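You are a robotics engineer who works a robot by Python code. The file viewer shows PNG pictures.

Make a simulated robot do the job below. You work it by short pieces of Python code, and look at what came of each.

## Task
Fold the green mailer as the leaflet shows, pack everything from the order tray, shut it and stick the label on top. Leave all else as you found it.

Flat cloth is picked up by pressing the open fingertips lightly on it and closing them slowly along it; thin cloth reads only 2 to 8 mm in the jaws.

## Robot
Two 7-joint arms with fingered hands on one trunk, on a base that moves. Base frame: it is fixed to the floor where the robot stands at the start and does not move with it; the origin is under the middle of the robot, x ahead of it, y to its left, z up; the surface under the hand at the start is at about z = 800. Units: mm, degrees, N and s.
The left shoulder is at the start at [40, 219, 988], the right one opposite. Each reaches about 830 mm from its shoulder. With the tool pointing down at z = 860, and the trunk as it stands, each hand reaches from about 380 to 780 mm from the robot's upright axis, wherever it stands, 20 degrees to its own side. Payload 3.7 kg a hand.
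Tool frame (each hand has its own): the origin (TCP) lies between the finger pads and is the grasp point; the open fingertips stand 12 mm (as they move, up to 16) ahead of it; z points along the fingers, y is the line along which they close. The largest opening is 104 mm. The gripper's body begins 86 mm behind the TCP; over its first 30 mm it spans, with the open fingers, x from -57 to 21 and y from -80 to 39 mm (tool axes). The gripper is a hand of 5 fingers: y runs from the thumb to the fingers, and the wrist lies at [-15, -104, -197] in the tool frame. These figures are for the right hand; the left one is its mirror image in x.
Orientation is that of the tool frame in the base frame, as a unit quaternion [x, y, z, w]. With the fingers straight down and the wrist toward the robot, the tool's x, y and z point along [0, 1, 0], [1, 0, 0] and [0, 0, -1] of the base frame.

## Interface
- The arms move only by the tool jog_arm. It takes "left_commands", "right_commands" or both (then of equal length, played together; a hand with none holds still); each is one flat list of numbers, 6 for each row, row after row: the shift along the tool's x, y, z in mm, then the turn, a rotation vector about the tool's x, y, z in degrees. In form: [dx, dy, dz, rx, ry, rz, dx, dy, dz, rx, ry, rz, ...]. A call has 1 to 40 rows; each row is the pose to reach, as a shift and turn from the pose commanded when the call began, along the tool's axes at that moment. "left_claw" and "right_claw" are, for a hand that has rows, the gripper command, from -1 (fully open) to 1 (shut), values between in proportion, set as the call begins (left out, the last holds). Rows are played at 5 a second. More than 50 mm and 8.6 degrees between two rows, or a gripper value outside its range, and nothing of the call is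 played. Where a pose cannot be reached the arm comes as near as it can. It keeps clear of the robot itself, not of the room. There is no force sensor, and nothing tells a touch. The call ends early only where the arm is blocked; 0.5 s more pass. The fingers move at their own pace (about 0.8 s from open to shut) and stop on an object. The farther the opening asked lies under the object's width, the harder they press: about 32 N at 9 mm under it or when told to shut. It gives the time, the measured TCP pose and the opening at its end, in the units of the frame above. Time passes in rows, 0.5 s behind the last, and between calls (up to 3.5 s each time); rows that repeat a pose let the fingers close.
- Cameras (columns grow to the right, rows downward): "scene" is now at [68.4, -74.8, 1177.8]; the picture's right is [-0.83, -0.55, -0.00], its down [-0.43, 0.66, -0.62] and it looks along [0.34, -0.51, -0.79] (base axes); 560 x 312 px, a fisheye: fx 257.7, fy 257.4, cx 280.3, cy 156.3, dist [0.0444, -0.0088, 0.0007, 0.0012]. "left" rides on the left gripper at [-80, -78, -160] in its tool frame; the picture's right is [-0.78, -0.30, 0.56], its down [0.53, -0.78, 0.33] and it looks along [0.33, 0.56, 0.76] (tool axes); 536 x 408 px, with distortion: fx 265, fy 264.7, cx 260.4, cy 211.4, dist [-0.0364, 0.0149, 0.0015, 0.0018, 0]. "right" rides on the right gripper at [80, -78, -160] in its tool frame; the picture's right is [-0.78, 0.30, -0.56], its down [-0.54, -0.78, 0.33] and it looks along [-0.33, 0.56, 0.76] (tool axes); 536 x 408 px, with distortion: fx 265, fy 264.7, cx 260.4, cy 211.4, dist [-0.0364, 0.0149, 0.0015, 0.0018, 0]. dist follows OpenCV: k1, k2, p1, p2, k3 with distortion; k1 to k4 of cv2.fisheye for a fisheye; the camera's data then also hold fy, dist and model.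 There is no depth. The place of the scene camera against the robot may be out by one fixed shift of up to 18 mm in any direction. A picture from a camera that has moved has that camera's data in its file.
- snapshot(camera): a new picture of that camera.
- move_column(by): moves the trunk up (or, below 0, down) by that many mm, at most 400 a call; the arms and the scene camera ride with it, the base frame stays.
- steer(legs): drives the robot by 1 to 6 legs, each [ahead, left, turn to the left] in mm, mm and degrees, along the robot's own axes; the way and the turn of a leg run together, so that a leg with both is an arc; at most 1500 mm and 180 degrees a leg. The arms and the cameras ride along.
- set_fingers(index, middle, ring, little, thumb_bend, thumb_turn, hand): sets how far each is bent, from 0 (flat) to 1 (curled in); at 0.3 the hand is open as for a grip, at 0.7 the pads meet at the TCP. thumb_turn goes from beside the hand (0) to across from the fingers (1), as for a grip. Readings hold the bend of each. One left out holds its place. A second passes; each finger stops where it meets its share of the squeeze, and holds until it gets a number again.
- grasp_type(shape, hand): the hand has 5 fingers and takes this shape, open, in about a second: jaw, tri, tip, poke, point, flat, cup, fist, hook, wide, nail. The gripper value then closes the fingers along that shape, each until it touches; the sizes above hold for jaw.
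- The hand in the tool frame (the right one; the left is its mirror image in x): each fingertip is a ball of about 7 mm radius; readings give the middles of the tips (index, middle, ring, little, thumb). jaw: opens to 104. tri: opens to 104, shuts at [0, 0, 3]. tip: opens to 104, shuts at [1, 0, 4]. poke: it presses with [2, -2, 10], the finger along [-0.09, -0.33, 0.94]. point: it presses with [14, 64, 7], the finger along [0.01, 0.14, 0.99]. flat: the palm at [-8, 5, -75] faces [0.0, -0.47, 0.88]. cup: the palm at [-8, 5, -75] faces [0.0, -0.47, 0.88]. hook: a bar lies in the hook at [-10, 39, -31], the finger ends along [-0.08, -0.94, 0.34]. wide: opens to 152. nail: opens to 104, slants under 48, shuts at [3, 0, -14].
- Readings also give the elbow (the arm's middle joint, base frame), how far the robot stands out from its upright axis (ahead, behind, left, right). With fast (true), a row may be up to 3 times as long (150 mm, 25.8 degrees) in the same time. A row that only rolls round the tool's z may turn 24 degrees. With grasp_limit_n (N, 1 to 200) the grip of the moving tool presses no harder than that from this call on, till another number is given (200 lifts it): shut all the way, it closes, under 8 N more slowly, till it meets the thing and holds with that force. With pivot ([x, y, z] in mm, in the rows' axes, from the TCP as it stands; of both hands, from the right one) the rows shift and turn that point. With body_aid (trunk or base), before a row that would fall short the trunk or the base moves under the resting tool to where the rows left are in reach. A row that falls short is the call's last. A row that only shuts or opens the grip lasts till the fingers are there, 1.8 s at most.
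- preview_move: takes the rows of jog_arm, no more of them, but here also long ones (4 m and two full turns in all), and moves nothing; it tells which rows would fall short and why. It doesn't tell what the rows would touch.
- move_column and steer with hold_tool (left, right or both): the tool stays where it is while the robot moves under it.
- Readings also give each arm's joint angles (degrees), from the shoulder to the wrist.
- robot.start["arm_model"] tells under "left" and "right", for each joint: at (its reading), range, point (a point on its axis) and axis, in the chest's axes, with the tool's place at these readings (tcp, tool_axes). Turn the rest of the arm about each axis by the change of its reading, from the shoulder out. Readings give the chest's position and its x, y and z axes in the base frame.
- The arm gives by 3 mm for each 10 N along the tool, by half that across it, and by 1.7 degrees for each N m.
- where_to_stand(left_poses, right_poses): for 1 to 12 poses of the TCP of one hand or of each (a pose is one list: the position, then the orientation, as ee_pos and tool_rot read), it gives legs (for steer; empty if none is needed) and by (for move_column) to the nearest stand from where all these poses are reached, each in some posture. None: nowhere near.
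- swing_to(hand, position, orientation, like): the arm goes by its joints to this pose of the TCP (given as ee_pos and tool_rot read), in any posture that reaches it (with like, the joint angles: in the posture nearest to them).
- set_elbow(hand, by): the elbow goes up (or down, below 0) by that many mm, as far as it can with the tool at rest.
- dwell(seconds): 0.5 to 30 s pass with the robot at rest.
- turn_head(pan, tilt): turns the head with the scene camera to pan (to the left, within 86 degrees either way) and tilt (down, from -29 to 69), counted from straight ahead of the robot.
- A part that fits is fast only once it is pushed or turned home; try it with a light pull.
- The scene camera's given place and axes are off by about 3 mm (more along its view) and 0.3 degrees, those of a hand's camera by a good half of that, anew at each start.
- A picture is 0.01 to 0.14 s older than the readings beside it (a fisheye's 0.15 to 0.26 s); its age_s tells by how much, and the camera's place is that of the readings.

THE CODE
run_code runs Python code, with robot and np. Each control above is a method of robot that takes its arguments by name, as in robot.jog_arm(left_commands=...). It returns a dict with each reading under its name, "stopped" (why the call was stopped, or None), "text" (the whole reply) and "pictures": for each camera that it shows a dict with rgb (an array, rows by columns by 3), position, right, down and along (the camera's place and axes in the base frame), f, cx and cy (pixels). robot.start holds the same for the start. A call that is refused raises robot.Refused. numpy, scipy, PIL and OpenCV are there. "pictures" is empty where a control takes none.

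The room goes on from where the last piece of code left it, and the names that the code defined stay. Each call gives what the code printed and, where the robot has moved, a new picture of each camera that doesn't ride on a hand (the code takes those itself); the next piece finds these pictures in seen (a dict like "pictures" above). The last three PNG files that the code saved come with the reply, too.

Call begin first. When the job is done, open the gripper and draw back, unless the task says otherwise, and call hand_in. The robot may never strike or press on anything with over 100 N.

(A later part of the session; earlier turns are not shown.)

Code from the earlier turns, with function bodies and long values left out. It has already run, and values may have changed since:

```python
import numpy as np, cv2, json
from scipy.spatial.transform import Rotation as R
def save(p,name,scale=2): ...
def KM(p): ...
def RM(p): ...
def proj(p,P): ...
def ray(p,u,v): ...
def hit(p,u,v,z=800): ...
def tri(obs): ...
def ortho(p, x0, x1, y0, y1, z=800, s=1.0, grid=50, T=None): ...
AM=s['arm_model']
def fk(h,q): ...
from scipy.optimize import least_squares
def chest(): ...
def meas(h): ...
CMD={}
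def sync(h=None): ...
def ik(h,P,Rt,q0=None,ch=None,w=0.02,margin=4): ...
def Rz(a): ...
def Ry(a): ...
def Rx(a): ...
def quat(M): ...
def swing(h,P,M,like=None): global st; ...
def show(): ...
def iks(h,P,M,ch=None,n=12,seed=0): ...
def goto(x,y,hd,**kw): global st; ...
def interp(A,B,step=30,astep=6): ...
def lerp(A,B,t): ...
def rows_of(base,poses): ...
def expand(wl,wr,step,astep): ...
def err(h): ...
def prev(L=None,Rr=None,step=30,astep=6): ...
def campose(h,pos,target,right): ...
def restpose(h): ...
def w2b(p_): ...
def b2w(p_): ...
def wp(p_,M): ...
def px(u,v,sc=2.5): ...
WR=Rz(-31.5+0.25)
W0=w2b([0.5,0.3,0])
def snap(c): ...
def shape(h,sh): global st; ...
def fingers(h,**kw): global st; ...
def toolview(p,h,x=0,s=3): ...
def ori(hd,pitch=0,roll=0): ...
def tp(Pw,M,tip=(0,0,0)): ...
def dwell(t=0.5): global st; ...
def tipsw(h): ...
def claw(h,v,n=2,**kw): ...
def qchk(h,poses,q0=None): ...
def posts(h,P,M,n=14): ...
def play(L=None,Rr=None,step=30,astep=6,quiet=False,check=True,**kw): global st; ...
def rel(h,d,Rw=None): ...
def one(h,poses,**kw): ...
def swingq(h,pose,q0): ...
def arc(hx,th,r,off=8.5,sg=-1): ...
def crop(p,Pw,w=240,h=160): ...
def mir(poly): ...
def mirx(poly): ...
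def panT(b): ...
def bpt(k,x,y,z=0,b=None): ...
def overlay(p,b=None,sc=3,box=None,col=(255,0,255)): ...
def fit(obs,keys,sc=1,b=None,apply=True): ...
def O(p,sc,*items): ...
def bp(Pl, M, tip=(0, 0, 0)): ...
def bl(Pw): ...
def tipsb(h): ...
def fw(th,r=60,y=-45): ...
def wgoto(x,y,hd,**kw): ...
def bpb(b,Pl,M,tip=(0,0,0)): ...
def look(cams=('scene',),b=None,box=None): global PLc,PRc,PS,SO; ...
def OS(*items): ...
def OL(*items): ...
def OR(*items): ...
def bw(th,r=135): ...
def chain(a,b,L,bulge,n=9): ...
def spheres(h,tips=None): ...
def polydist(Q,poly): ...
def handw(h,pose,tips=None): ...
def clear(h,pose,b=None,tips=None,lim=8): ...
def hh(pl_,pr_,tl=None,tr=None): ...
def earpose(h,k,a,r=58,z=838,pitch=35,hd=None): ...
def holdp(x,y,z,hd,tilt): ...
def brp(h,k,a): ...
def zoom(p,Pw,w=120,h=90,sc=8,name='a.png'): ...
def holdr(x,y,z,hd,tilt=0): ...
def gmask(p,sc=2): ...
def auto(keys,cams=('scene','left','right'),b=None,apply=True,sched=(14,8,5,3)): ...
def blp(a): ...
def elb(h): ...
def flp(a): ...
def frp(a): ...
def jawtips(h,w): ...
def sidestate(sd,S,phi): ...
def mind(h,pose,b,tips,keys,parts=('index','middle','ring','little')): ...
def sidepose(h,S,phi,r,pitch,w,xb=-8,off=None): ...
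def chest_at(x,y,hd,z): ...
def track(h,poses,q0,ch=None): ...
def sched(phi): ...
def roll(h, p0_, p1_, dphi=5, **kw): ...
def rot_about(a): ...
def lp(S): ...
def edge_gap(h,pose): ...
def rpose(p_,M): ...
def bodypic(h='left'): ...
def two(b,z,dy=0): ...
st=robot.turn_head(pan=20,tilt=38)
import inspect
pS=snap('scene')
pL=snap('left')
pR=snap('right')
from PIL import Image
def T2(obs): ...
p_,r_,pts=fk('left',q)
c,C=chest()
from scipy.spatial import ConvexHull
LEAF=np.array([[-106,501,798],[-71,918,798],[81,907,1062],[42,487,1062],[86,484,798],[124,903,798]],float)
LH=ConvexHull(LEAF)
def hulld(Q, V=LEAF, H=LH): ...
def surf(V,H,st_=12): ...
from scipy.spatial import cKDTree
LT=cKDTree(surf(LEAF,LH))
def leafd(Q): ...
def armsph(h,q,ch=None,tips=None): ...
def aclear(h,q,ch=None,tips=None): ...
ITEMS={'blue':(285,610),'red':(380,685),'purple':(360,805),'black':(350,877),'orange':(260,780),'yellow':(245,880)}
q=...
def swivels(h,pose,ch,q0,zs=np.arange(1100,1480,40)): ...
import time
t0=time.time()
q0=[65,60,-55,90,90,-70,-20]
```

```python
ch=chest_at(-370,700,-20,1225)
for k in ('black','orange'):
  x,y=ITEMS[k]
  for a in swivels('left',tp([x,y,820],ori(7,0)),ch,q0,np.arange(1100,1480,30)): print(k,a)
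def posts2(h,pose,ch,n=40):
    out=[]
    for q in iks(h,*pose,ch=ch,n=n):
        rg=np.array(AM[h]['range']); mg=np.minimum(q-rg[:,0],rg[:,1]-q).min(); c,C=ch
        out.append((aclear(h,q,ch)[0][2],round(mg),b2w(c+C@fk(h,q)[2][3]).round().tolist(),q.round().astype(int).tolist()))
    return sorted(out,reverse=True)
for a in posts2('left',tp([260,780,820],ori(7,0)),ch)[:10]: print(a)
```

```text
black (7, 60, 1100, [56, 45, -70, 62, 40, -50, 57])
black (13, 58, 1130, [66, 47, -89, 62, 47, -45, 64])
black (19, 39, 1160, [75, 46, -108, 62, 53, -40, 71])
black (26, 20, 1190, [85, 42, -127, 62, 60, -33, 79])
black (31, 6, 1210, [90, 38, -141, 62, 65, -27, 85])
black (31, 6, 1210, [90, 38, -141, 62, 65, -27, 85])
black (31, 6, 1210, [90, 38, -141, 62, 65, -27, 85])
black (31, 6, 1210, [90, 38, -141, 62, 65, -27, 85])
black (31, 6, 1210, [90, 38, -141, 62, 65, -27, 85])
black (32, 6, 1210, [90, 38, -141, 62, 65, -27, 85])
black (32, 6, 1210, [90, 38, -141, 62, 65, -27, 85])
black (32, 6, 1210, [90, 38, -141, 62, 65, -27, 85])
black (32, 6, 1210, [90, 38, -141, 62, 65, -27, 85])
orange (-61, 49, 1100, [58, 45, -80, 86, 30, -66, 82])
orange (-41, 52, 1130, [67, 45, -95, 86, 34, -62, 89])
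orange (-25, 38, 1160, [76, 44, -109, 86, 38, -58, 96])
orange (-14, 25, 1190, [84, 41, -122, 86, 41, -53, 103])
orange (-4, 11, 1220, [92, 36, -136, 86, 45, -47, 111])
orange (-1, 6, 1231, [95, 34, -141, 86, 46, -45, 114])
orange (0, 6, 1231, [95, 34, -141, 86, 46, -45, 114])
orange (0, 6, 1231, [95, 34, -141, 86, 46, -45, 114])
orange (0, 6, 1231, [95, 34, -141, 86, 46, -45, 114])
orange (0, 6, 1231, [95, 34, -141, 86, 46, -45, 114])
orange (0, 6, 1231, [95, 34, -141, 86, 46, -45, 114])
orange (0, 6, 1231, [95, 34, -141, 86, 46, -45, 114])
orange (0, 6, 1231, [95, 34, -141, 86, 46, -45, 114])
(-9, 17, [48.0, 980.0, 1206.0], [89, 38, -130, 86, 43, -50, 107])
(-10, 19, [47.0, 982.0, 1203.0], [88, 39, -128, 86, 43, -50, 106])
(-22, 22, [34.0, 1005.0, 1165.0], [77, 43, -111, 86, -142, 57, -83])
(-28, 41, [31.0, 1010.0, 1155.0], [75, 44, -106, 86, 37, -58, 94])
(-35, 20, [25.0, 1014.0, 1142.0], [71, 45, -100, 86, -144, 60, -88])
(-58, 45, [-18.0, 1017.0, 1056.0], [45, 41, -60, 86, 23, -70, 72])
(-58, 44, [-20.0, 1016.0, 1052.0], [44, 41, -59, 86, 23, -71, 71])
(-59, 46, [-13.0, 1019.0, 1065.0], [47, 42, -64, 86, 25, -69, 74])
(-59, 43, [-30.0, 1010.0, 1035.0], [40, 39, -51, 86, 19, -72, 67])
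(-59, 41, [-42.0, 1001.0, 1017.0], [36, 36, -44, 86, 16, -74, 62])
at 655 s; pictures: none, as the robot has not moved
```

```python
def bestp(h,pose,ch,q0,mg=12):
    o=[a for a in swivels(h,pose,ch,q0,np.arange(1080,1330,40)) if a[1]>=mg]
    return max(o) if o else None
def edge(y,d): return -136-0.123*y-d/0.9925
for y0,hd0 in [(500,50),(600,45),(600,65),(700,55),(700,75),(800,70)]:
    base=(edge(y0,150),y0,hd0); ch=chest_at(*base,1225); print(np.round(base))
    for k in ITEMS:
        x,y=ITEMS[k]
        print('  ',k,[(hd,bestp('right',tp([x,y,820],ori(hd,0)),ch,q0)) for hd in (7,97)])
```

```text
[-349.  500.   50.]
   blue [(7, (68, 48, 1160, [67, 63, -99, 95, 33, -62, 100])), (97, (129, 34, 1159, [64, 65, -93, 68, 130, -40, -70]))]
   red [(7, (93, 12, 1200, [87, 39, -135, 59, 65, -38, 93])), (97, None)]
   purple [(7, (23, 23, 1133, [73, 18, -109, 25, 67, -47, 72])), (97, None)]
   black [(7, None), (97, None)]
   orange [(7, (28, 46, 1120, [67, 34, -91, 70, 37, -69, 95])), (97, (64, 24, 1159, [77, 39, -112, 50, 140, -35, -64]))]
   yellow [(7, (-8, 21, 1159, [80, 9, -126, 39, 71, -54, 95])), (97, None)]
[-361.  600.   45.]
   blue [(7, (62, 25, 1200, [83, 68, -122, 98, 33, -50, 102])), (97, (93, 29, 1159, [60, 68, -89, 65, 135, -47, -82]))]
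   red [(7, (86, 16, 1200, [86, 47, -131, 65, 57, -36, 89])), (97, None)]
   purple [(7, (51, 32, 1160, [78, 31, -115, 49, 60, -45, 82])), (97, None)]
   black [(7, (9, 21, 1130, [73, 14, -109, 23, 67, -45, 68])), (97, None)]
   orange [(7, (28, 39, 1160, [76, 43, -108, 83, 40, -62, 102])), (97, (55, 29, 1160, [74, 47, -107, 59, 135, -37, -67]))]
   yellow [(7, (4, 48, 1120, [69, 26, -93, 64, 39, -67, 93])), (97, (49, 13, 1159, [78, 28, -119, 42, 151, -37, -69]))]
[-361.  600.   65.]
   blue [(7, (68, 36, 1273, [-20, 102, -39, 108, 18, -41, 132])), (97, None)]
   red [(7, (86, 44, 1197, [65, 83, -103, 82, 43, -41, 92])), (97, (29, 32, 1119, [30, 68, -39, 34, 125, -65, -90]))]
   purple [(7, (88, 22, 1200, [84, 64, -125, 74, 50, -45, 100])), (97, (28, 31, 1119, [50, 59, -61, 33, 124, -58, -80]))]
   black [(7, (86, 15, 1200, [86, 50, -132, 63, 61, -44, 99])), (97, (5, 12, 1103, [56, 38, 1, 14, 58, -68, -83]))]
   orange [(7, (28, 44, 1159, [50, 74, -82, 100, 32, -67, 106])), (97, (86, 21, 1198, [74, 79, -114, 77, 143, -28, -73]))]
   yellow [(7, (4, 45, 1160, [70, 57, -102, 86, 40, -68, 109])), (97, (67, 14, 1199, [84, 62, -126, 69, 150, -24, -68]))]
[-373.  700.   55.]
   blue [(7, (62, 40, 1274, [-26, 103, -35, 102, 13, -31, 128])), (97, (56, 28, 1160, [-30, 78, 2, 64, 136, -56, -95]))]
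   red [(7, (83, 34, 1198, [74, 80, -113, 78, 46, -34, 83])), (97, None)]
   purple [(7, (85, 22, 1200, [84, 63, -125, 75, 48, -41, 94])), (97, (11, 21, 1111, [54, 51, -55, 23, 116, -67, -89]))]
   black [(7, (81, 18, 1200, [86, 51, -129, 68, 55, -42, 97])), (97, None)]
   orange [(7, (28, 42, 1159, [47, 75, -79, 102, 30, -61, 99])), (97, (84, 14, 1199, [79, 75, -119, 74, 150, -34, -84]))]
   yellow [(7, (4, 45, 1160, [69, 59, -102, 93, 36, -66, 105])), (97, (67, 12, 1199, [85, 61, -126, 71, 152, -28, -76]))]
[-373.  700.   75.]
   blue [(7, (58, 19, 1279, [62, 118, -128, 104, 0, -27, 132])), (97, (43, 14, 1160, [108, 126, -133, 64, 135, -62, -102]))]
   red [(7, (121, 45, 1267, [27, 102, -93, 84, 22, -18, 127])), (97, None)]
   purple [(7, (108, 35, 1256, [-31, 100, -27, 87, 38, -31, 118])), (97, (55, 12, 1159, [-9, 80, -25, 44, 152, -55, -96]))]
   black [(7, (84, 61, 1196, [46, 85, -84, 83, 42, -47, 98])), (97, (54, 15, 1157, [25, 78, -57, 45, 149, -51, -88]))]
   orange [(7, (28, 34, 1273, [1, 102, -61, 110, 20, -45, 136])), (97, None)]
   yellow [(7, (4, 38, 1196, [14, 87, -53, 106, 31, -62, 115])), (97, None)]
[-386.  800.   70.]
   blue [(7, (58, 27, 1297, [34, 110, -120, 94, 134, 24, 9])), (97, (-2, 18, 1120, [125, 125, -129, 43, 120, -81, -111]))]
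   red [(7, (106, 24, 1261, [34, 102, -104, 76, -4, -8, 148])), (97, None)]
   purple [(7, (99, 47, 1265, [-15, 100, -48, 86, 28, -22, 123])), (97, (19, 30, 1125, [-7, 72, -5, 32, 131, -70, -100]))]
   black [(7, (89, 21, 1246, [-45, 99, -9, 86, 39, -32, 111])), (97, (15, 40, 1120, [1, 71, -10, 42, 123, -64, -89]))]
   orange [(7, (28, 35, 1279, [30, 105, -93, 109, 11, -37, 134])), (97, (-41, 14, 1080, [136, 130, -133, 75, 102, -69, -79]))]
   yellow [(7, (4, 35, 1234, [31, 95, -80, 109, 25, -52, 120])), (97, None)]
at 655 s; pictures: none, as the robot has not moved
```

```python
st=robot.turn_head(pan=80,tilt=35); pA=snap('scene'); save(pA,'s.png',2)
im=ortho(pA,-1500,700,300,2600,0,0.4,200,(W0,WR)); Image.fromarray(im).save('o.png')
```

```text
at 659 s; pictures: scene, s.png, o.png
```

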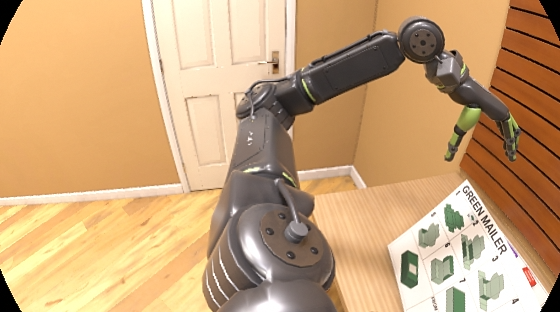

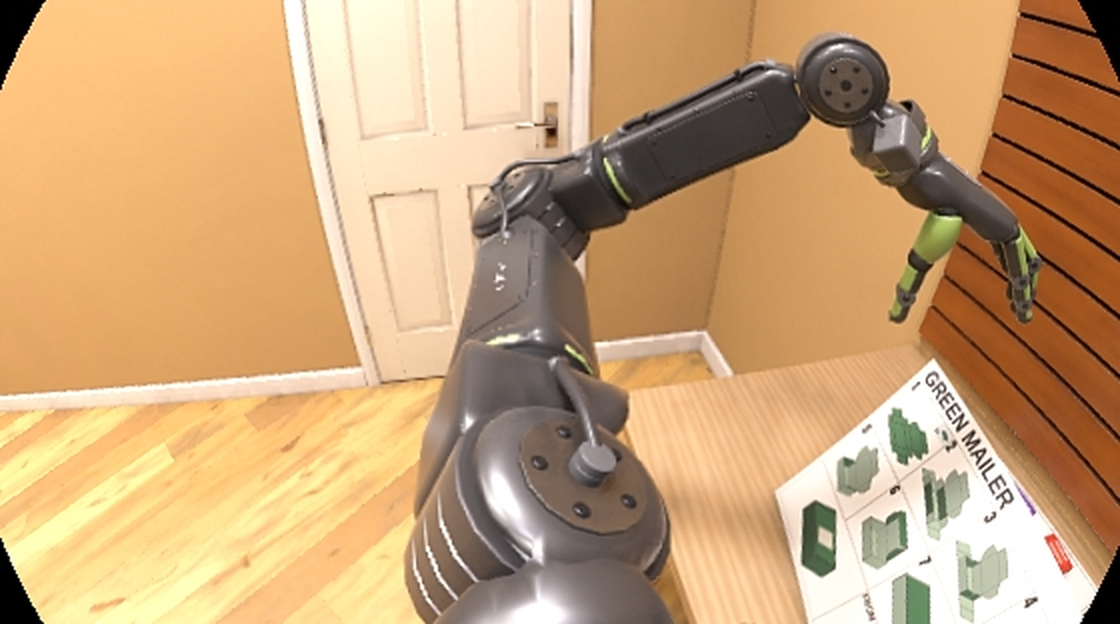

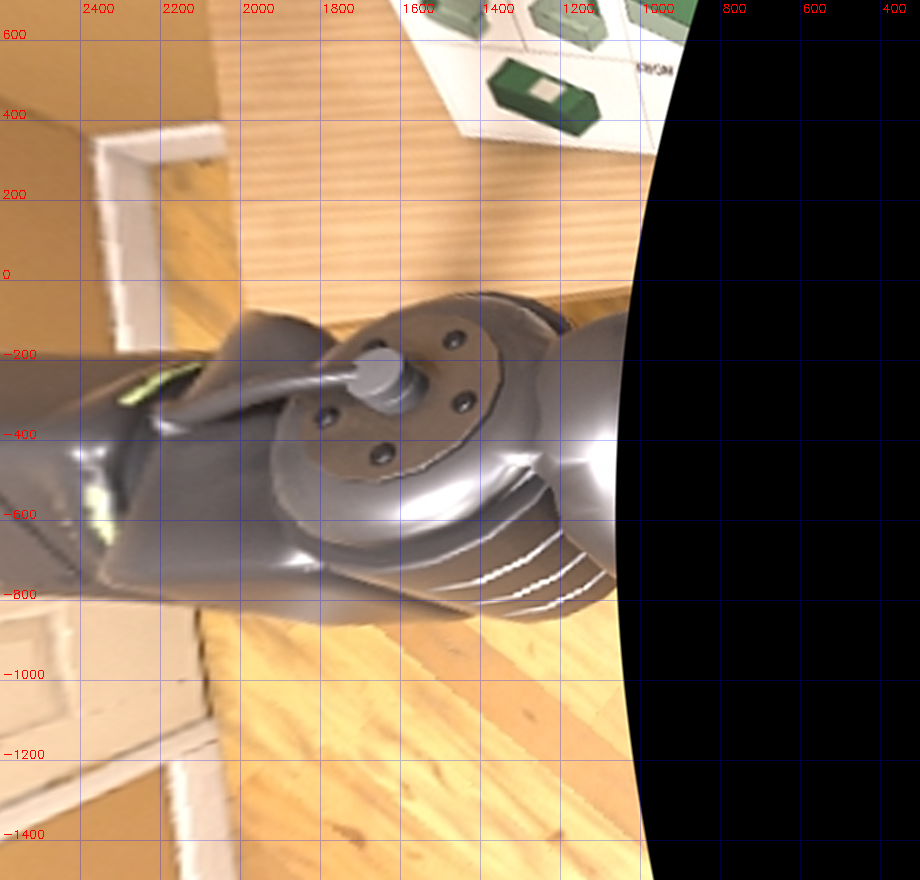

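```python
for y0,hd0 in [(620,65),(660,65)]:
    base=(edge(y0,190),y0,hd0); ch=chest_at(*base,1225); print(np.round(base))
    for k in ITEMS:
        x,y=ITEMS[k]
        print('  ',k,[(hd,bestp('right',tp([x,y,820],ori(hd,0)),ch,q0)) for hd in (7,50,97)])
print(aclear('right',st['right_joint angles'],chest_at(edge(620,190),620,65,1220)))
```

```text
[-404.  620.   65.]
   blue [(7, (62, 42, 1274, [-21, 103, -41, 99, 20, -31, 130])), (50, (78, 46, 1268, [-1, 101, -63, 87, 74, 10, 35])), (97, None)]
   red [(7, (82, 36, 1197, [70, 81, -111, 70, 53, -33, 82])), (50, (76, 19, 1189, [59, 81, -102, 56, 145, -20, -45])), (97, None)]
   purple [(7, (80, 18, 1199, [85, 63, -129, 64, 59, -37, 91])), (50, (78, 23, 1191, [79, 68, -124, 56, 126, -15, -14])), (97, None)]
   black [(7, (48, 42, 1160, [72, 54, -105, 53, 56, -46, 83])), (50, (72, 15, 1187, [82, 56, -132, 48, 130, -16, -9])), (97, None)]
   orange [(7, (28, 51, 1159, [42, 76, -73, 93, 34, -60, 99])), (50, (38, 55, 1160, [7, 79, -36, 89, 53, -29, 40])), (97, (50, 32, 1159, [37, 77, -65, 66, 132, -41, -73]))]
   yellow [(7, (4, 48, 1160, [68, 60, -99, 82, 41, -63, 102])), (50, (14, 63, 1120, [36, 67, -56, 81, 48, -39, 42])), (97, (50, 29, 1159, [65, 65, -95, 59, 135, -37, -66]))]
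[-409.  660.   65.]
   blue [(7, (61, 17, 1294, [-30, 108, -44, 97, 2, -26, 155])), (50, (78, 45, 1273, [1, 102, -71, 84, 67, 17, 43])), (97, None)]
   red [(7, (78, 62, 1195, [43, 85, -83, 71, 53, -31, 77])), (50, (47, 39, 1159, [-3, 79, -26, 55, 125, -28, -41])), (97, None)]
   purple [(7, (78, 22, 1199, [83, 70, -125, 68, 55, -37, 90])), (50, (76, 29, 1190, [75, 74, -118, 58, 128, -16, -21])), (97, None)]
   black [(7, (67, 14, 1200, [86, 57, -133, 60, 63, -37, 92])), (50, (74, 21, 1189, [80, 63, -126, 53, 124, -15, -9])), (97, None)]
   orange [(7, (28, 40, 1198, [69, 82, -107, 96, 34, -53, 106])), (50, (38, 54, 1198, [1, 87, -39, 90, 53, -19, 46])), (97, (47, 31, 1159, [15, 79, -43, 67, 133, -43, -77]))]
   yellow [(7, (4, 52, 1160, [62, 67, -92, 87, 37, -63, 102])), (50, (14, 59, 1159, [46, 75, -75, 85, 50, -31, 49])), (97, (48, 31, 1159, [57, 70, -86, 63, 133, -38, -68]))]
(('leaf', 'upper', 98), ('wall', 'fore', 339))
at 659 s; pictures: none, as the robot has not moved
```

```python
st=robot.turn_head(pan=-50,tilt=40)
wgoto(-404,620,65); show()
pS=snap('scene');pR=snap('right'); save(pS,'s.png',2);save(pR,'r.png',2)
```

```text
base [249.5, 406.1, 33.5] None
W [-403.  622.    0.] 64.8
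left [415.3, 915.6, 1220.2] [0.679, 0.722, 0.098, 0.092] w 94.8 q [63.2, 85.1, -27.7, 114.3, 102.3, -70.6, 1.9] elb [20.4, 893.5, 1219.0]
right [782.6, 368.6, 1217.9] [0.225, 0.966, 0.126, 0.029] w 95.9 q [66.5, 83.8, -31.0, 114.4, 101.0, -71.3, 3.0] elb [613.3, 6.9, 1218.4]
t 667.7 base [249.5, 406.1, 33.5] chest [247.2, 406.5, 1219.7] stopped None
at 668 s; pictures: scene, s.png, r.png
```

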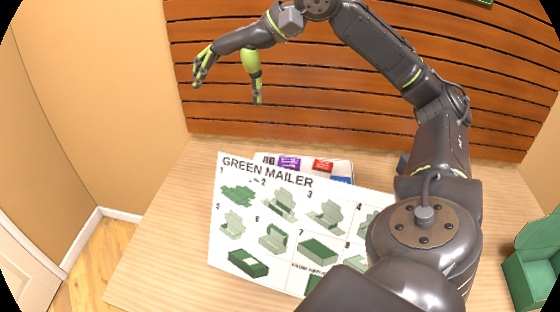

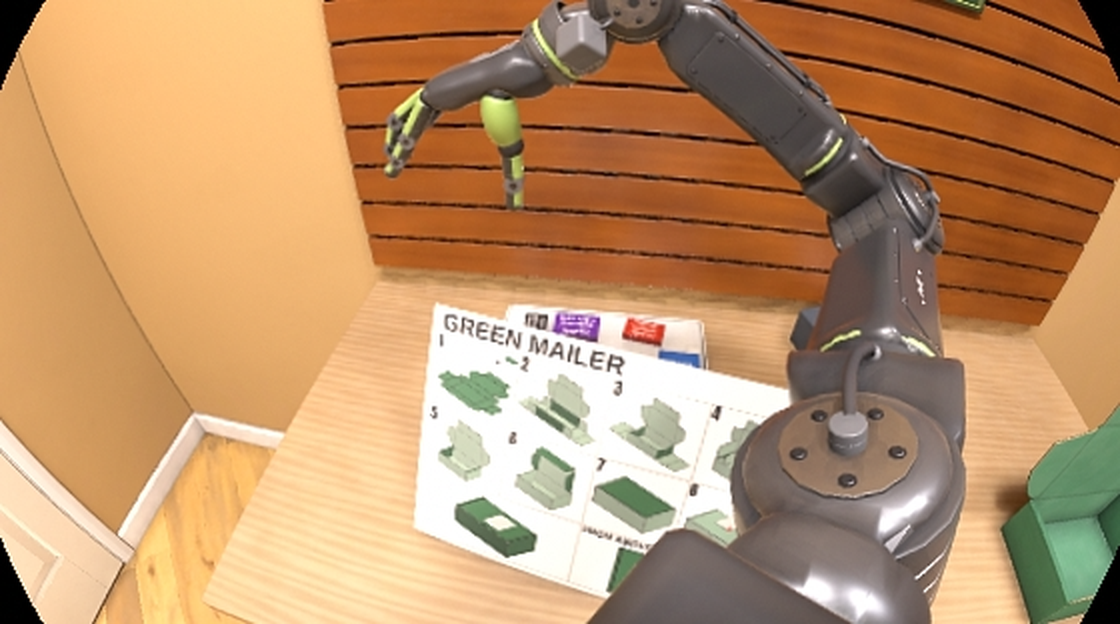

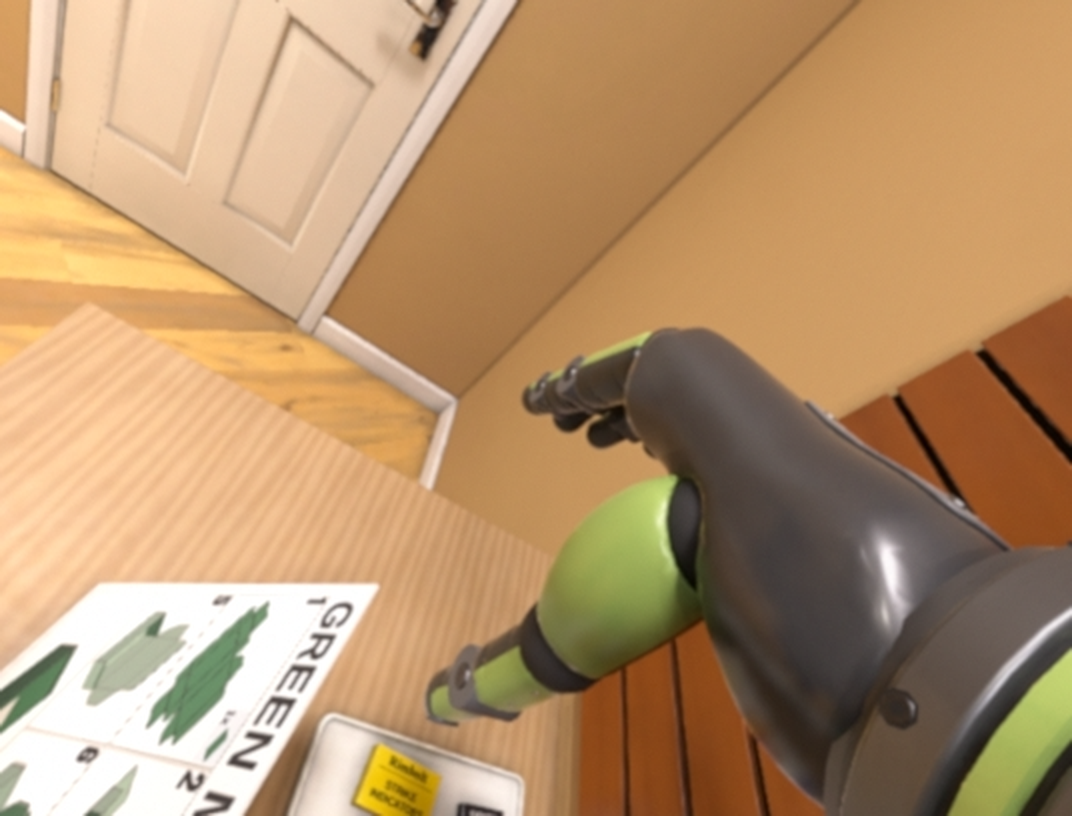

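```python
pA=tp([260,680,1150],ori(40,-10)); pB=tp([250,660,1020],ori(25,-15))
out=expand(None,[pA,pB],30,6)['right']
o=robot.preview_move(right_commands=rows_of(CMD['right'],out)); print(o['text']); print([k for k in o])
def pathclear(h,poses,q=None):
    q=np.array(st[h+'_joint angles'] if q is None else q); res=[]
    for P,M in poses:
        q,e=ik(h,P,M,q0=q,margin=6,w=0.05); a=aclear(h,q); res.append((a[0][2],a[0][1],a[1][2],round(e,1),q.round().astype(int).tolist()))
    return res
for r_ in pathclear('right',out)[::2]: print(r_)
```

```text
every row is in reach
right fingertips at the last pose, as now bent (base frame): [[881.0, 99.0, 1003.0], [881.0, 82.0, 1002.0], [880.0, 66.0, 1005.0], [881.0, 50.0, 1024.0], [770.0, 106.0, 1035.0]]
['stopped', 'text', 'every row is in reach', 'right fingertips at the last pose, as now bent (base frame)', 'pictures']
(106, 'upper', 327, 0.0, [65, 89, -32, 114, 102, -71, 4])
(122, 'upper', 286, 0.0, [64, 96, -34, 113, 101, -71, 9])
(135, 'thumbT', 246, 0.0, [62, 101, -36, 110, 100, -73, 12])
(144, 'upper', 209, 0.0, [60, 104, -38, 106, 97, -76, 16])
(148, 'upper', 174, 0.0, [57, 105, -39, 100, 93, -79, 19])
(153, 'upper', 160, 0.0, [55, 107, -44, 99, 91, -77, 25])
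(142, 'thumbT', 166, 0.0, [53, 109, -53, 102, 89, -69, 33])
(128, 'thumbT', 172, 0.0, [51, 109, -60, 104, 85, -63, 42])
at 670 s; pictures: scene
```

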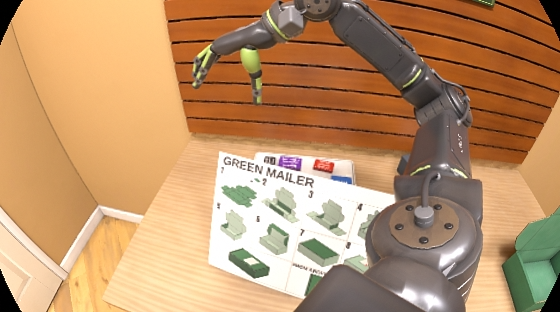

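```python
def ac(h='right'): print(h,aclear(h,st[h+'_joint angles']),'elbow',b2w(st[h+'_elbow']).round())
one('right',[pA]); ac(); dwell(0.5); p1=snap('right')
one('right',[pB]); ac(); dwell(0.5); p2=snap('right'); save(p1,'a.png',2); save(p2,'b.png',2)
```

```text
right err ([-1.9, 0.3, 1.0], [-0.1, -0.2, -0.3]) q [54, 106, -37, 97, 92, -82, 22]
right (('leaf', 'upper', 150), ('wall', 'littleT', 160)) elbow [  70.  383. 1277.]
right err ([-2.0, 0.6, 0.8], [0.1, -0.2, -0.4]) q [50, 110, -59, 105, 86, -63, 43]
right (('leaf', 'thumbT', 124), ('wall', 'ring', 176)) elbow [  58.  378. 1288.]
at 677 s; pictures: scene, a.png, b.png
```

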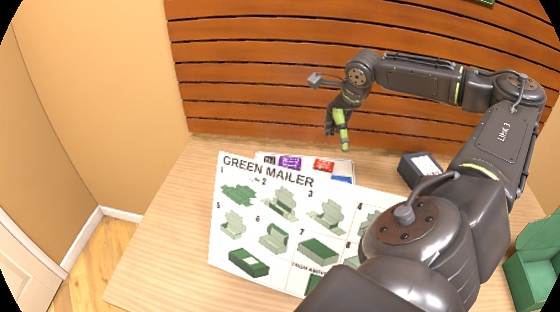

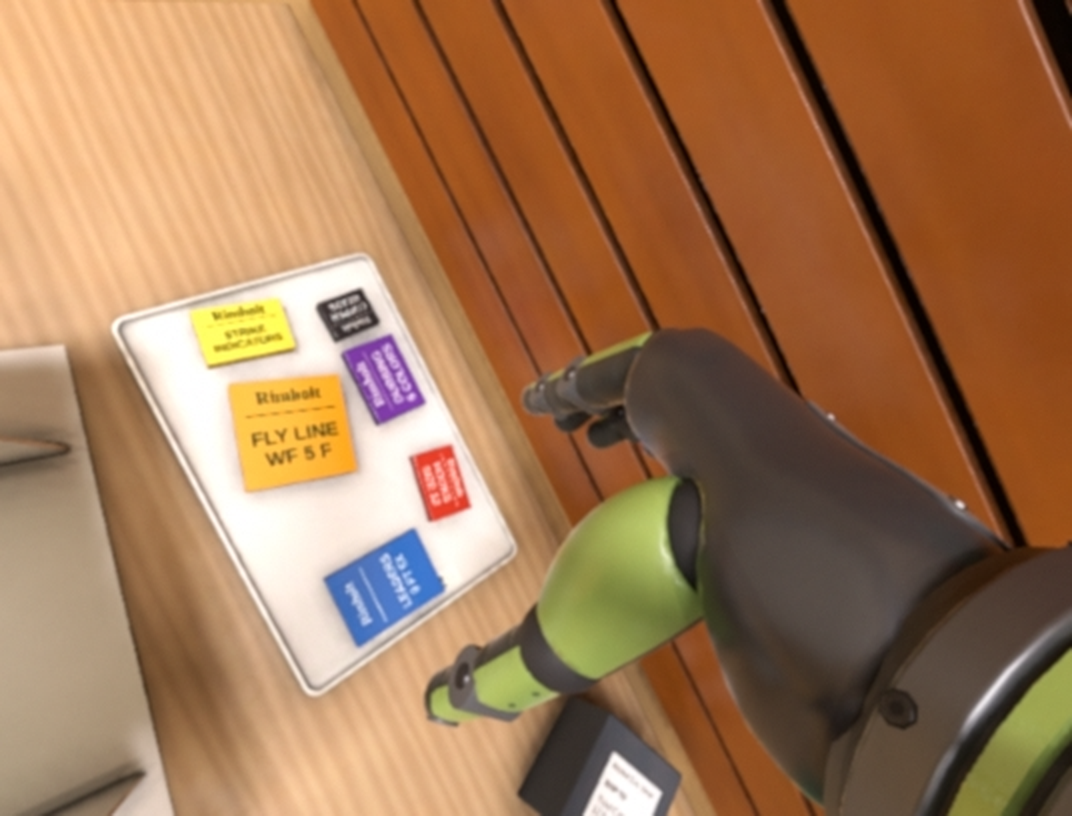

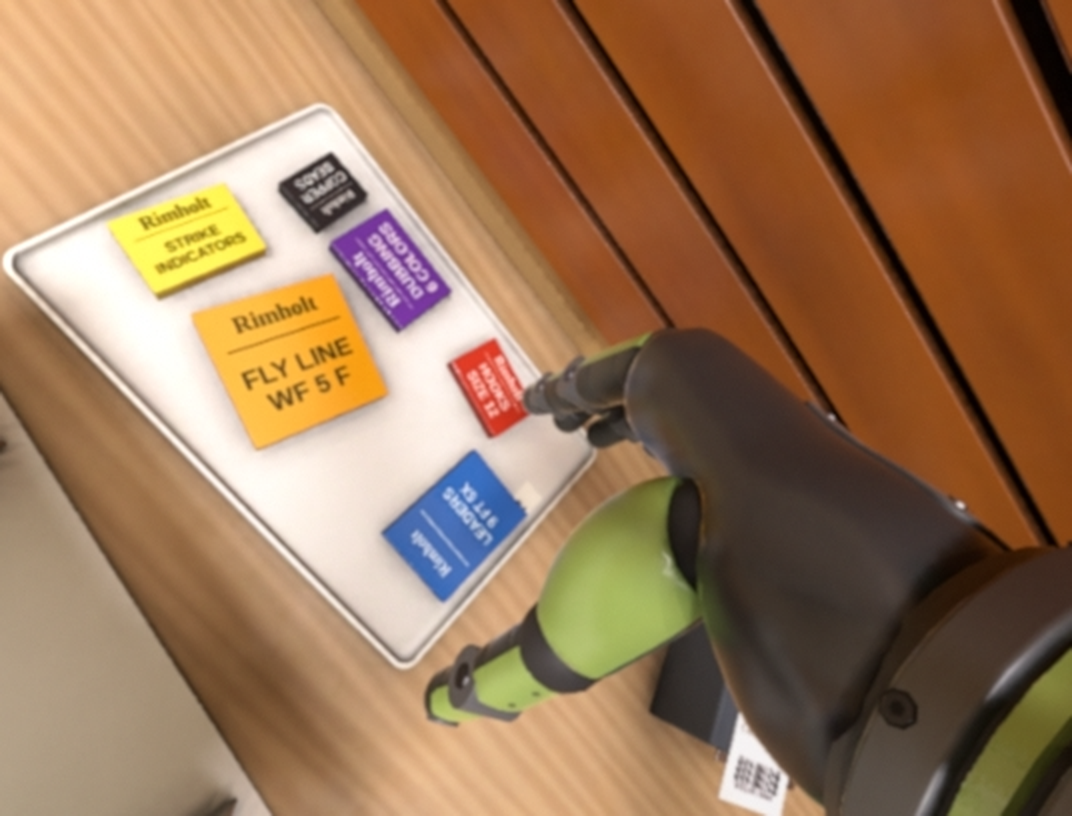

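```python
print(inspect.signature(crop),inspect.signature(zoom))
def zc(p,u0,v0,u1,v1,s): return np.array(Image.fromarray(p['rgb'][v0:v1,u0:u1]).resize(((u1-u0)*s,(v1-v0)*s),Image.BICUBIC))
Image.fromarray(np.hstack([zc(p2,230,220,300,290,8),zc(p1,190,255,260,325,8)])).save('a.png')
a=ortho(p2,130,480,520,980,820,2.5,50,(W0,WR)); Image.fromarray(a).save('b.png')
```

```text
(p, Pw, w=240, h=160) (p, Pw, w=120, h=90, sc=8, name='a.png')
at 677 s; pictures: a.png, b.png
```

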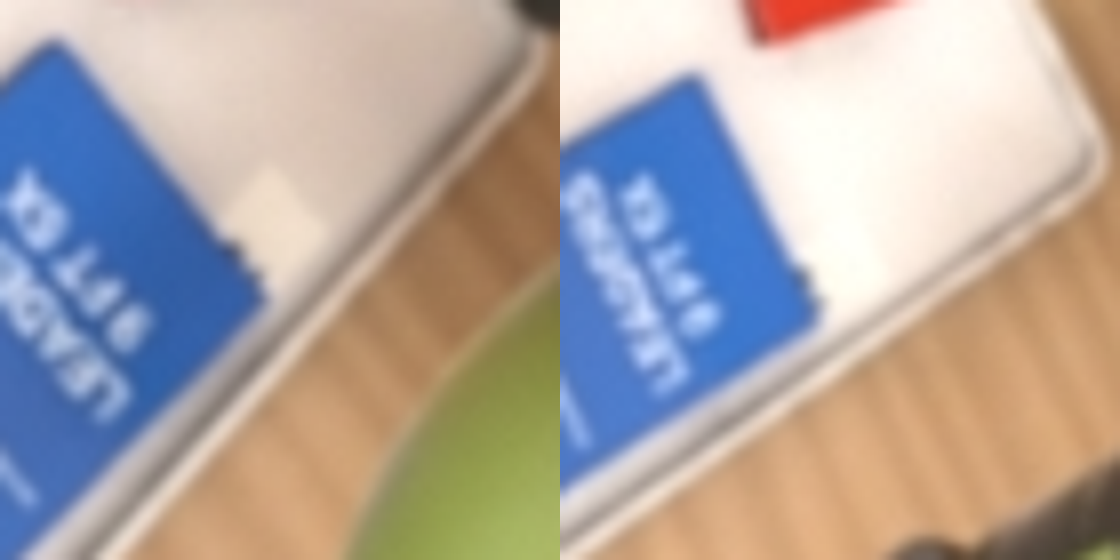

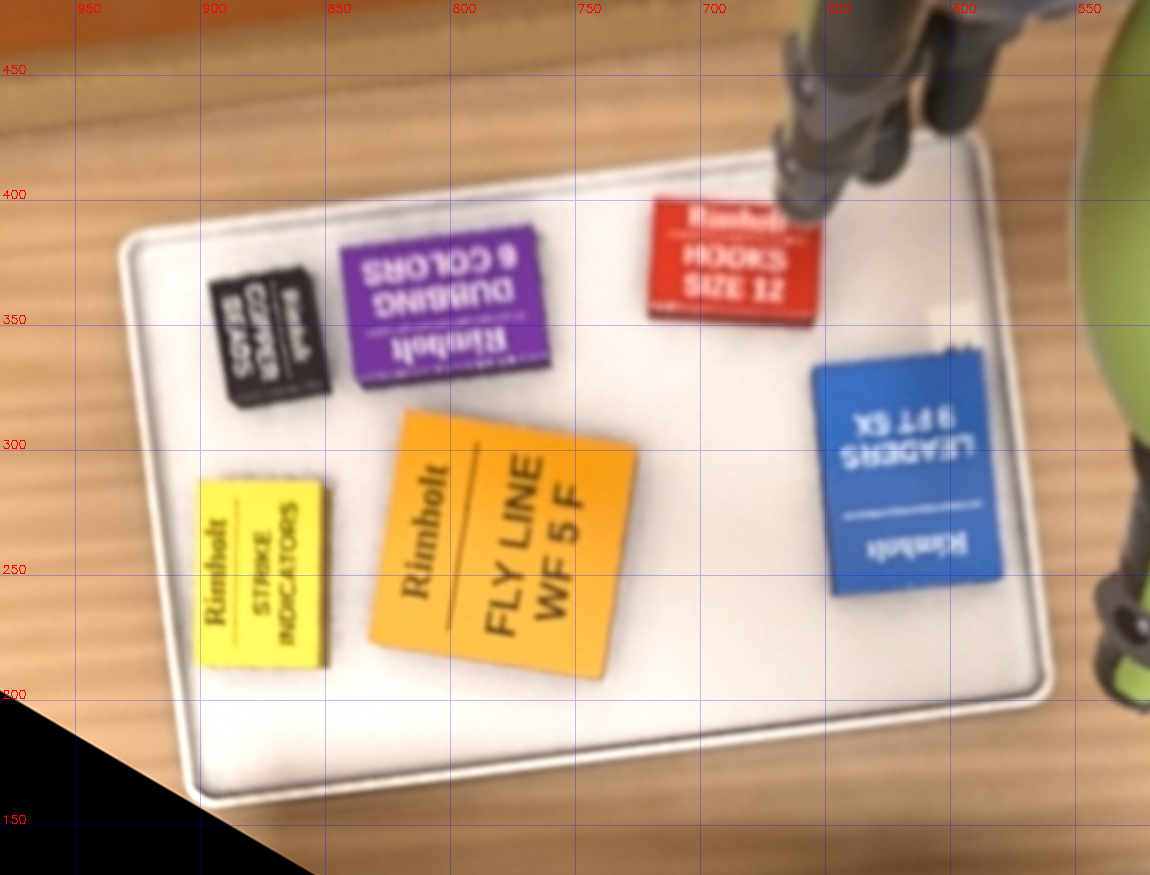

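```python
pC=tp([300,790,960],ori(15,-10)); pD=tp([300,600,930],ori(60,0))
for tg in ([pC],[pC,pD]):
    r_=pathclear('right',expand(None,tg,30,6)['right']); print(min(r_),min(x[2] for x in r_),max(x[3] for x in r_),r_[-1])
def go(h,poses,lim=35,**kw):
    r_=pathclear(h,expand(*((poses,None) if h=='left' else (None,poses)),30,6)[h])
    m=min(r_); w_=min(x[2] for x in r_)
    if m[0]<lim or w_<15: raise RuntimeError('too near: %s wall %s'%(m,w_))
    one(h,poses,**kw); ac(h)
go('right',[pC]); dwell(0.5); p3=snap('right')
go('right',[pD]); dwell(0.5); p4=snap('right'); save(p3,'a.png',2); save(p4,'b.png',2)
```

```text
(71, 'upper', 108, 0.0, [52, 79, -54, 86, 61, -73, 58]) 108 0.0 (71, 'upper', 108, 0.0, [52, 79, -54, 86, 61, -73, 58])
(71, 'upper', 108, 0.0, [52, 79, -54, 86, 61, -73, 58]) 108 0.1 (118, 'cam', 132, 0.1, [68, 111, -97, 88, 124, -31, -39])
right err ([-1.0, 0.9, -0.2], [-0.1, 0.0, -0.1]) q [51, 80, -53, 87, 61, -74, 59]
right (('leaf', 'upper', 73), ('wall', 'middle', 111)) elbow [ 117.  489. 1185.]
right err ([-0.1, -1.0, 0.8], [-0.0, -0.3, -0.5]) q [61, 112, -93, 90, 129, -28, -41]
right (('leaf', 'cam', 117), ('wall', 'littleT', 133)) elbow [  45.  354. 1268.]
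at 685 s; pictures: scene, a.png, b.png
```

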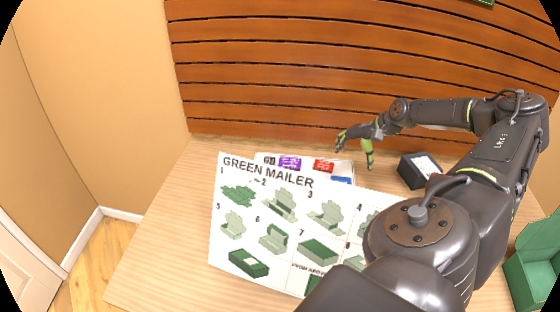

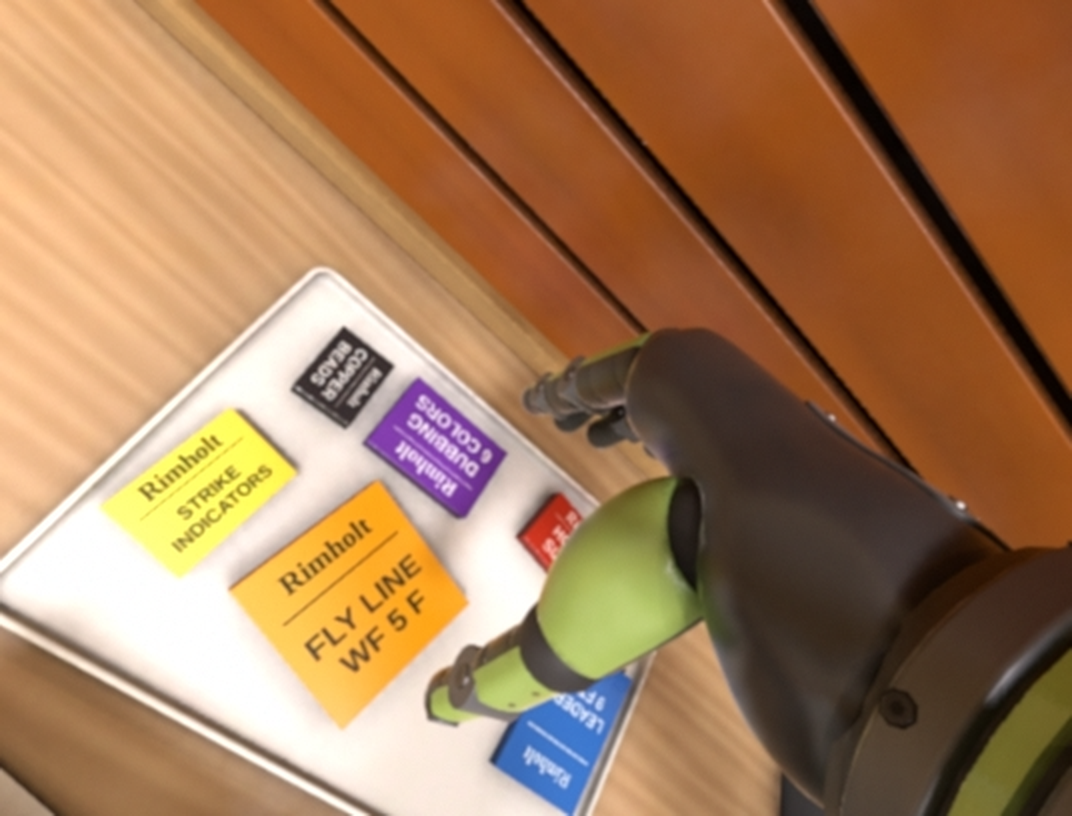

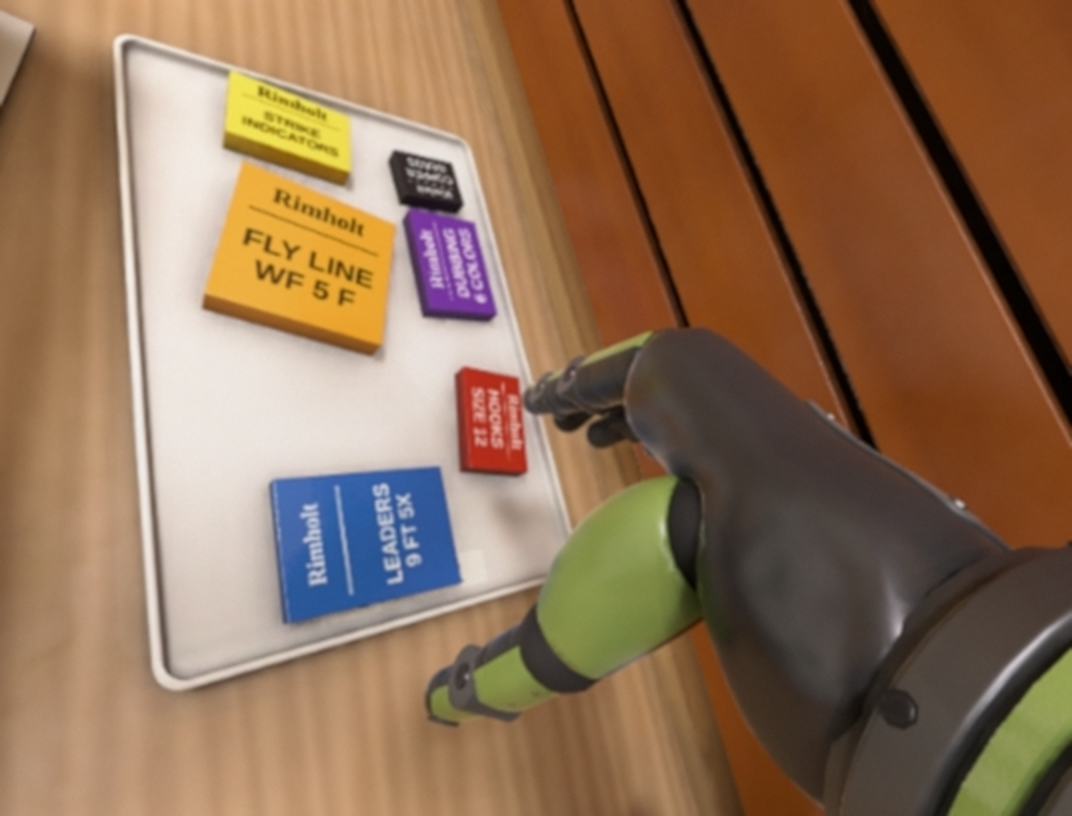

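```python
def cmask(p,k):
    im=cv2.resize(p['rgb'],None,fx=3,fy=3,interpolation=cv2.INTER_CUBIC)
    hsv=cv2.cvtColor(im,cv2.COLOR_RGB2HSV).astype(int); H,S,V=hsv[...,0],hsv[...,1],hsv[...,2]
    m={'blue':(H>100)&(H<118)&(S>95),'red':((H<6)|(H>172))&(S>115),'purple':(H>128)&(H<155)&(S>90),
       'black':(V<135)&(S<90),'orange':(H>12)&(H<24)&(S>135),'yellow':(H>=22)&(H<36)&(S>110)}[k]
    return m.astype(np.uint8)
def cub(v):
    x,y,a,L,W_,z0,z1=v; c=np.array([[sx*L/2,sy*W_/2,0] for sx,sy in((1,1),(1,-1),(-1,-1),(-1,1))])@Rz(a).T+[x,y,0]
    return np.vstack([c+[0,0,z0],c+[0,0,z1]])
def pw(p,Q): return proj(p,np.asarray(Q,float)@WR.T+W0)
def contour(p,k,v,pad=9):
    m=cmask(p,k); uv=(pw(p,cub(v))+0.5)*3-0.5; roi=np.zeros_like(m); cv2.fillConvexPoly(roi,cv2.convexHull(uv.astype(np.int32)),1)
    roi=cv2.dilate(roi,np.ones((2*pad+1,2*pad+1),np.uint8)); m=cv2.morphologyEx(m*roi,cv2.MORPH_CLOSE,np.ones((7,7),np.uint8))
    cs,_=cv2.findContours(m,cv2.RETR_EXTERNAL,cv2.CHAIN_APPROX_NONE)
    if not cs: return None
    c=max(cs,key=cv2.contourArea)[::4,0].astype(float); return (c+0.5)/3-0.5
def sdist(pts,poly):
    hull=poly[ConvexHull(poly).vertices]; e=np.roll(hull,-1,0)-hull; n=np.c_[e[:,1],-e[:,0]]; n/=np.linalg.norm(n,axis=1)[:,None]
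    return ((pts[:,None]-hull[None])*n[None]).sum(-1).max(1)
def fitcub(k,v,ps,free=(0,1,2,3,4,6),it=2):
    v=np.array(v,float); free=list(free)
    for i in range(it):
        cs=[(p,contour(p,k,v,14 if i==0 else 8)) for p in ps]; cs=[(p,c) for p,c in cs if c is not None]
        def f(x):
            w=v.copy(); w[free]=x; return np.concatenate([sdist(c,pw(p,cub(w))) for p,c in cs])
        o=least_squares(f,v[free],loss='cauchy',f_scale=0.5); v[free]=o.x
    return v,float(np.median(np.abs(o.fun)))
IT={'blue':[291,617,6,92,68,802,815],'red':[377,685,-3,46,66,802,818],'purple':[358,802,7,54,77,802,818],'black':[346,872,9,50,38,802,822],'orange':[262,779,-9,94,94,802,822],'yellow':[251,876,0,75,50,802,822]}
views={'blue':[p1,p2,p4],'red':[p1,p2,p4],'purple':[p1,p2,p3,p4],'black':[p1,p2,p3,p4],'orange':[p1,p2,p3,p4],'yellow':[p1,p2,p3,p4]}
for k in IT:
    v,e=fitcub(k,IT[k],views[k]); print(k,v.round(1),round(e,2)); IT[k]=v
    v,e=fitcub(k,IT[k],views[k],free=range(7)); print('    all',v.round(1),round(e,2))
def drawcubs(p,vs,name,s=2):
    im=cv2.resize(p['rgb'],None,fx=s,fy=s,interpolation=cv2.INTER_CUBIC)
    for v in vs:
        uv=((pw(p,cub(v))+0.5)*s-0.5).round().astype(int)
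        for a,b in[(0,1),(1,2),(2,3),(3,0),(4,5),(5,6),(6,7),(7,4),(0,4),(1,5),(2,6),(3,7)]: cv2.line(im,tuple(map(int,uv[a])),tuple(map(int,uv[b])),(0,255,255),1)
    Image.fromarray(im).save(name)
drawcubs(p4,IT.values(),'a.png',3)
def T2b(obs):
    X,e=tri([(p,*px(u,v,2)) for p,u,v in obs]); return b2w(X).round(1),np.round(e,1)
print('rim FL',T2b([(p1,114,325),(p2,6,261),(p4,118,38)]),'rim BL',T2b([(p1,366,255),(p2,322,104),(p3,323,268),(p4,463,138)]),'FR',T2b([(p1,312,694),(p2,401,666),(p4,165,686)]))
```

```text
blue [293.  614.9   5.6  90.9  68.1 802.  812.4] 0.29
    all [292.5 615.1   5.8  93.   68.6 811.4 811.4] 0.19
red [378.7 686.6  -3.6  40.3  66.5 802.  817.3] 0.26
    all [378.2 686.4  -3.7  41.4  67.  804.1 817.3] 0.28
purple [360.7 804.7   7.   48.1  76.5 802.  817.9] 0.32
    all [359.3 804.6   7.   51.4  77.  807.6 817.7] 0.29
black [348.1 876.8  10.   46.5  38.6 802.  815.7] 0.31
    all [347.6 876.7   9.8  47.4  38.7 803.7 815.7] 0.3
orange [261.2 779.8  -9.   93.   92.  802.  821.3] 0.33
    all [261.3 779.7  -9.   93.2  92.8 805.7 820.8] 0.24
yellow [250.2 879.9  -0.4  73.   45.5 802.  819.9] 0.52
    all [250.1 878.4  -0.9  73.2  48.2 812.3 819.9] 0.44
rim FL (array([157.7, 905.3, 810.3]), array([0.6, 1.9, 1.3])) rim BL (array([384.5, 934.5, 815. ]), array([0.8, 0.6, 0.4, 1. ])) FR (array([201.8, 557.3, 803. ]), array([0.5, 0.1, 0.4]))
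at 685 s; pictures: a.png
```

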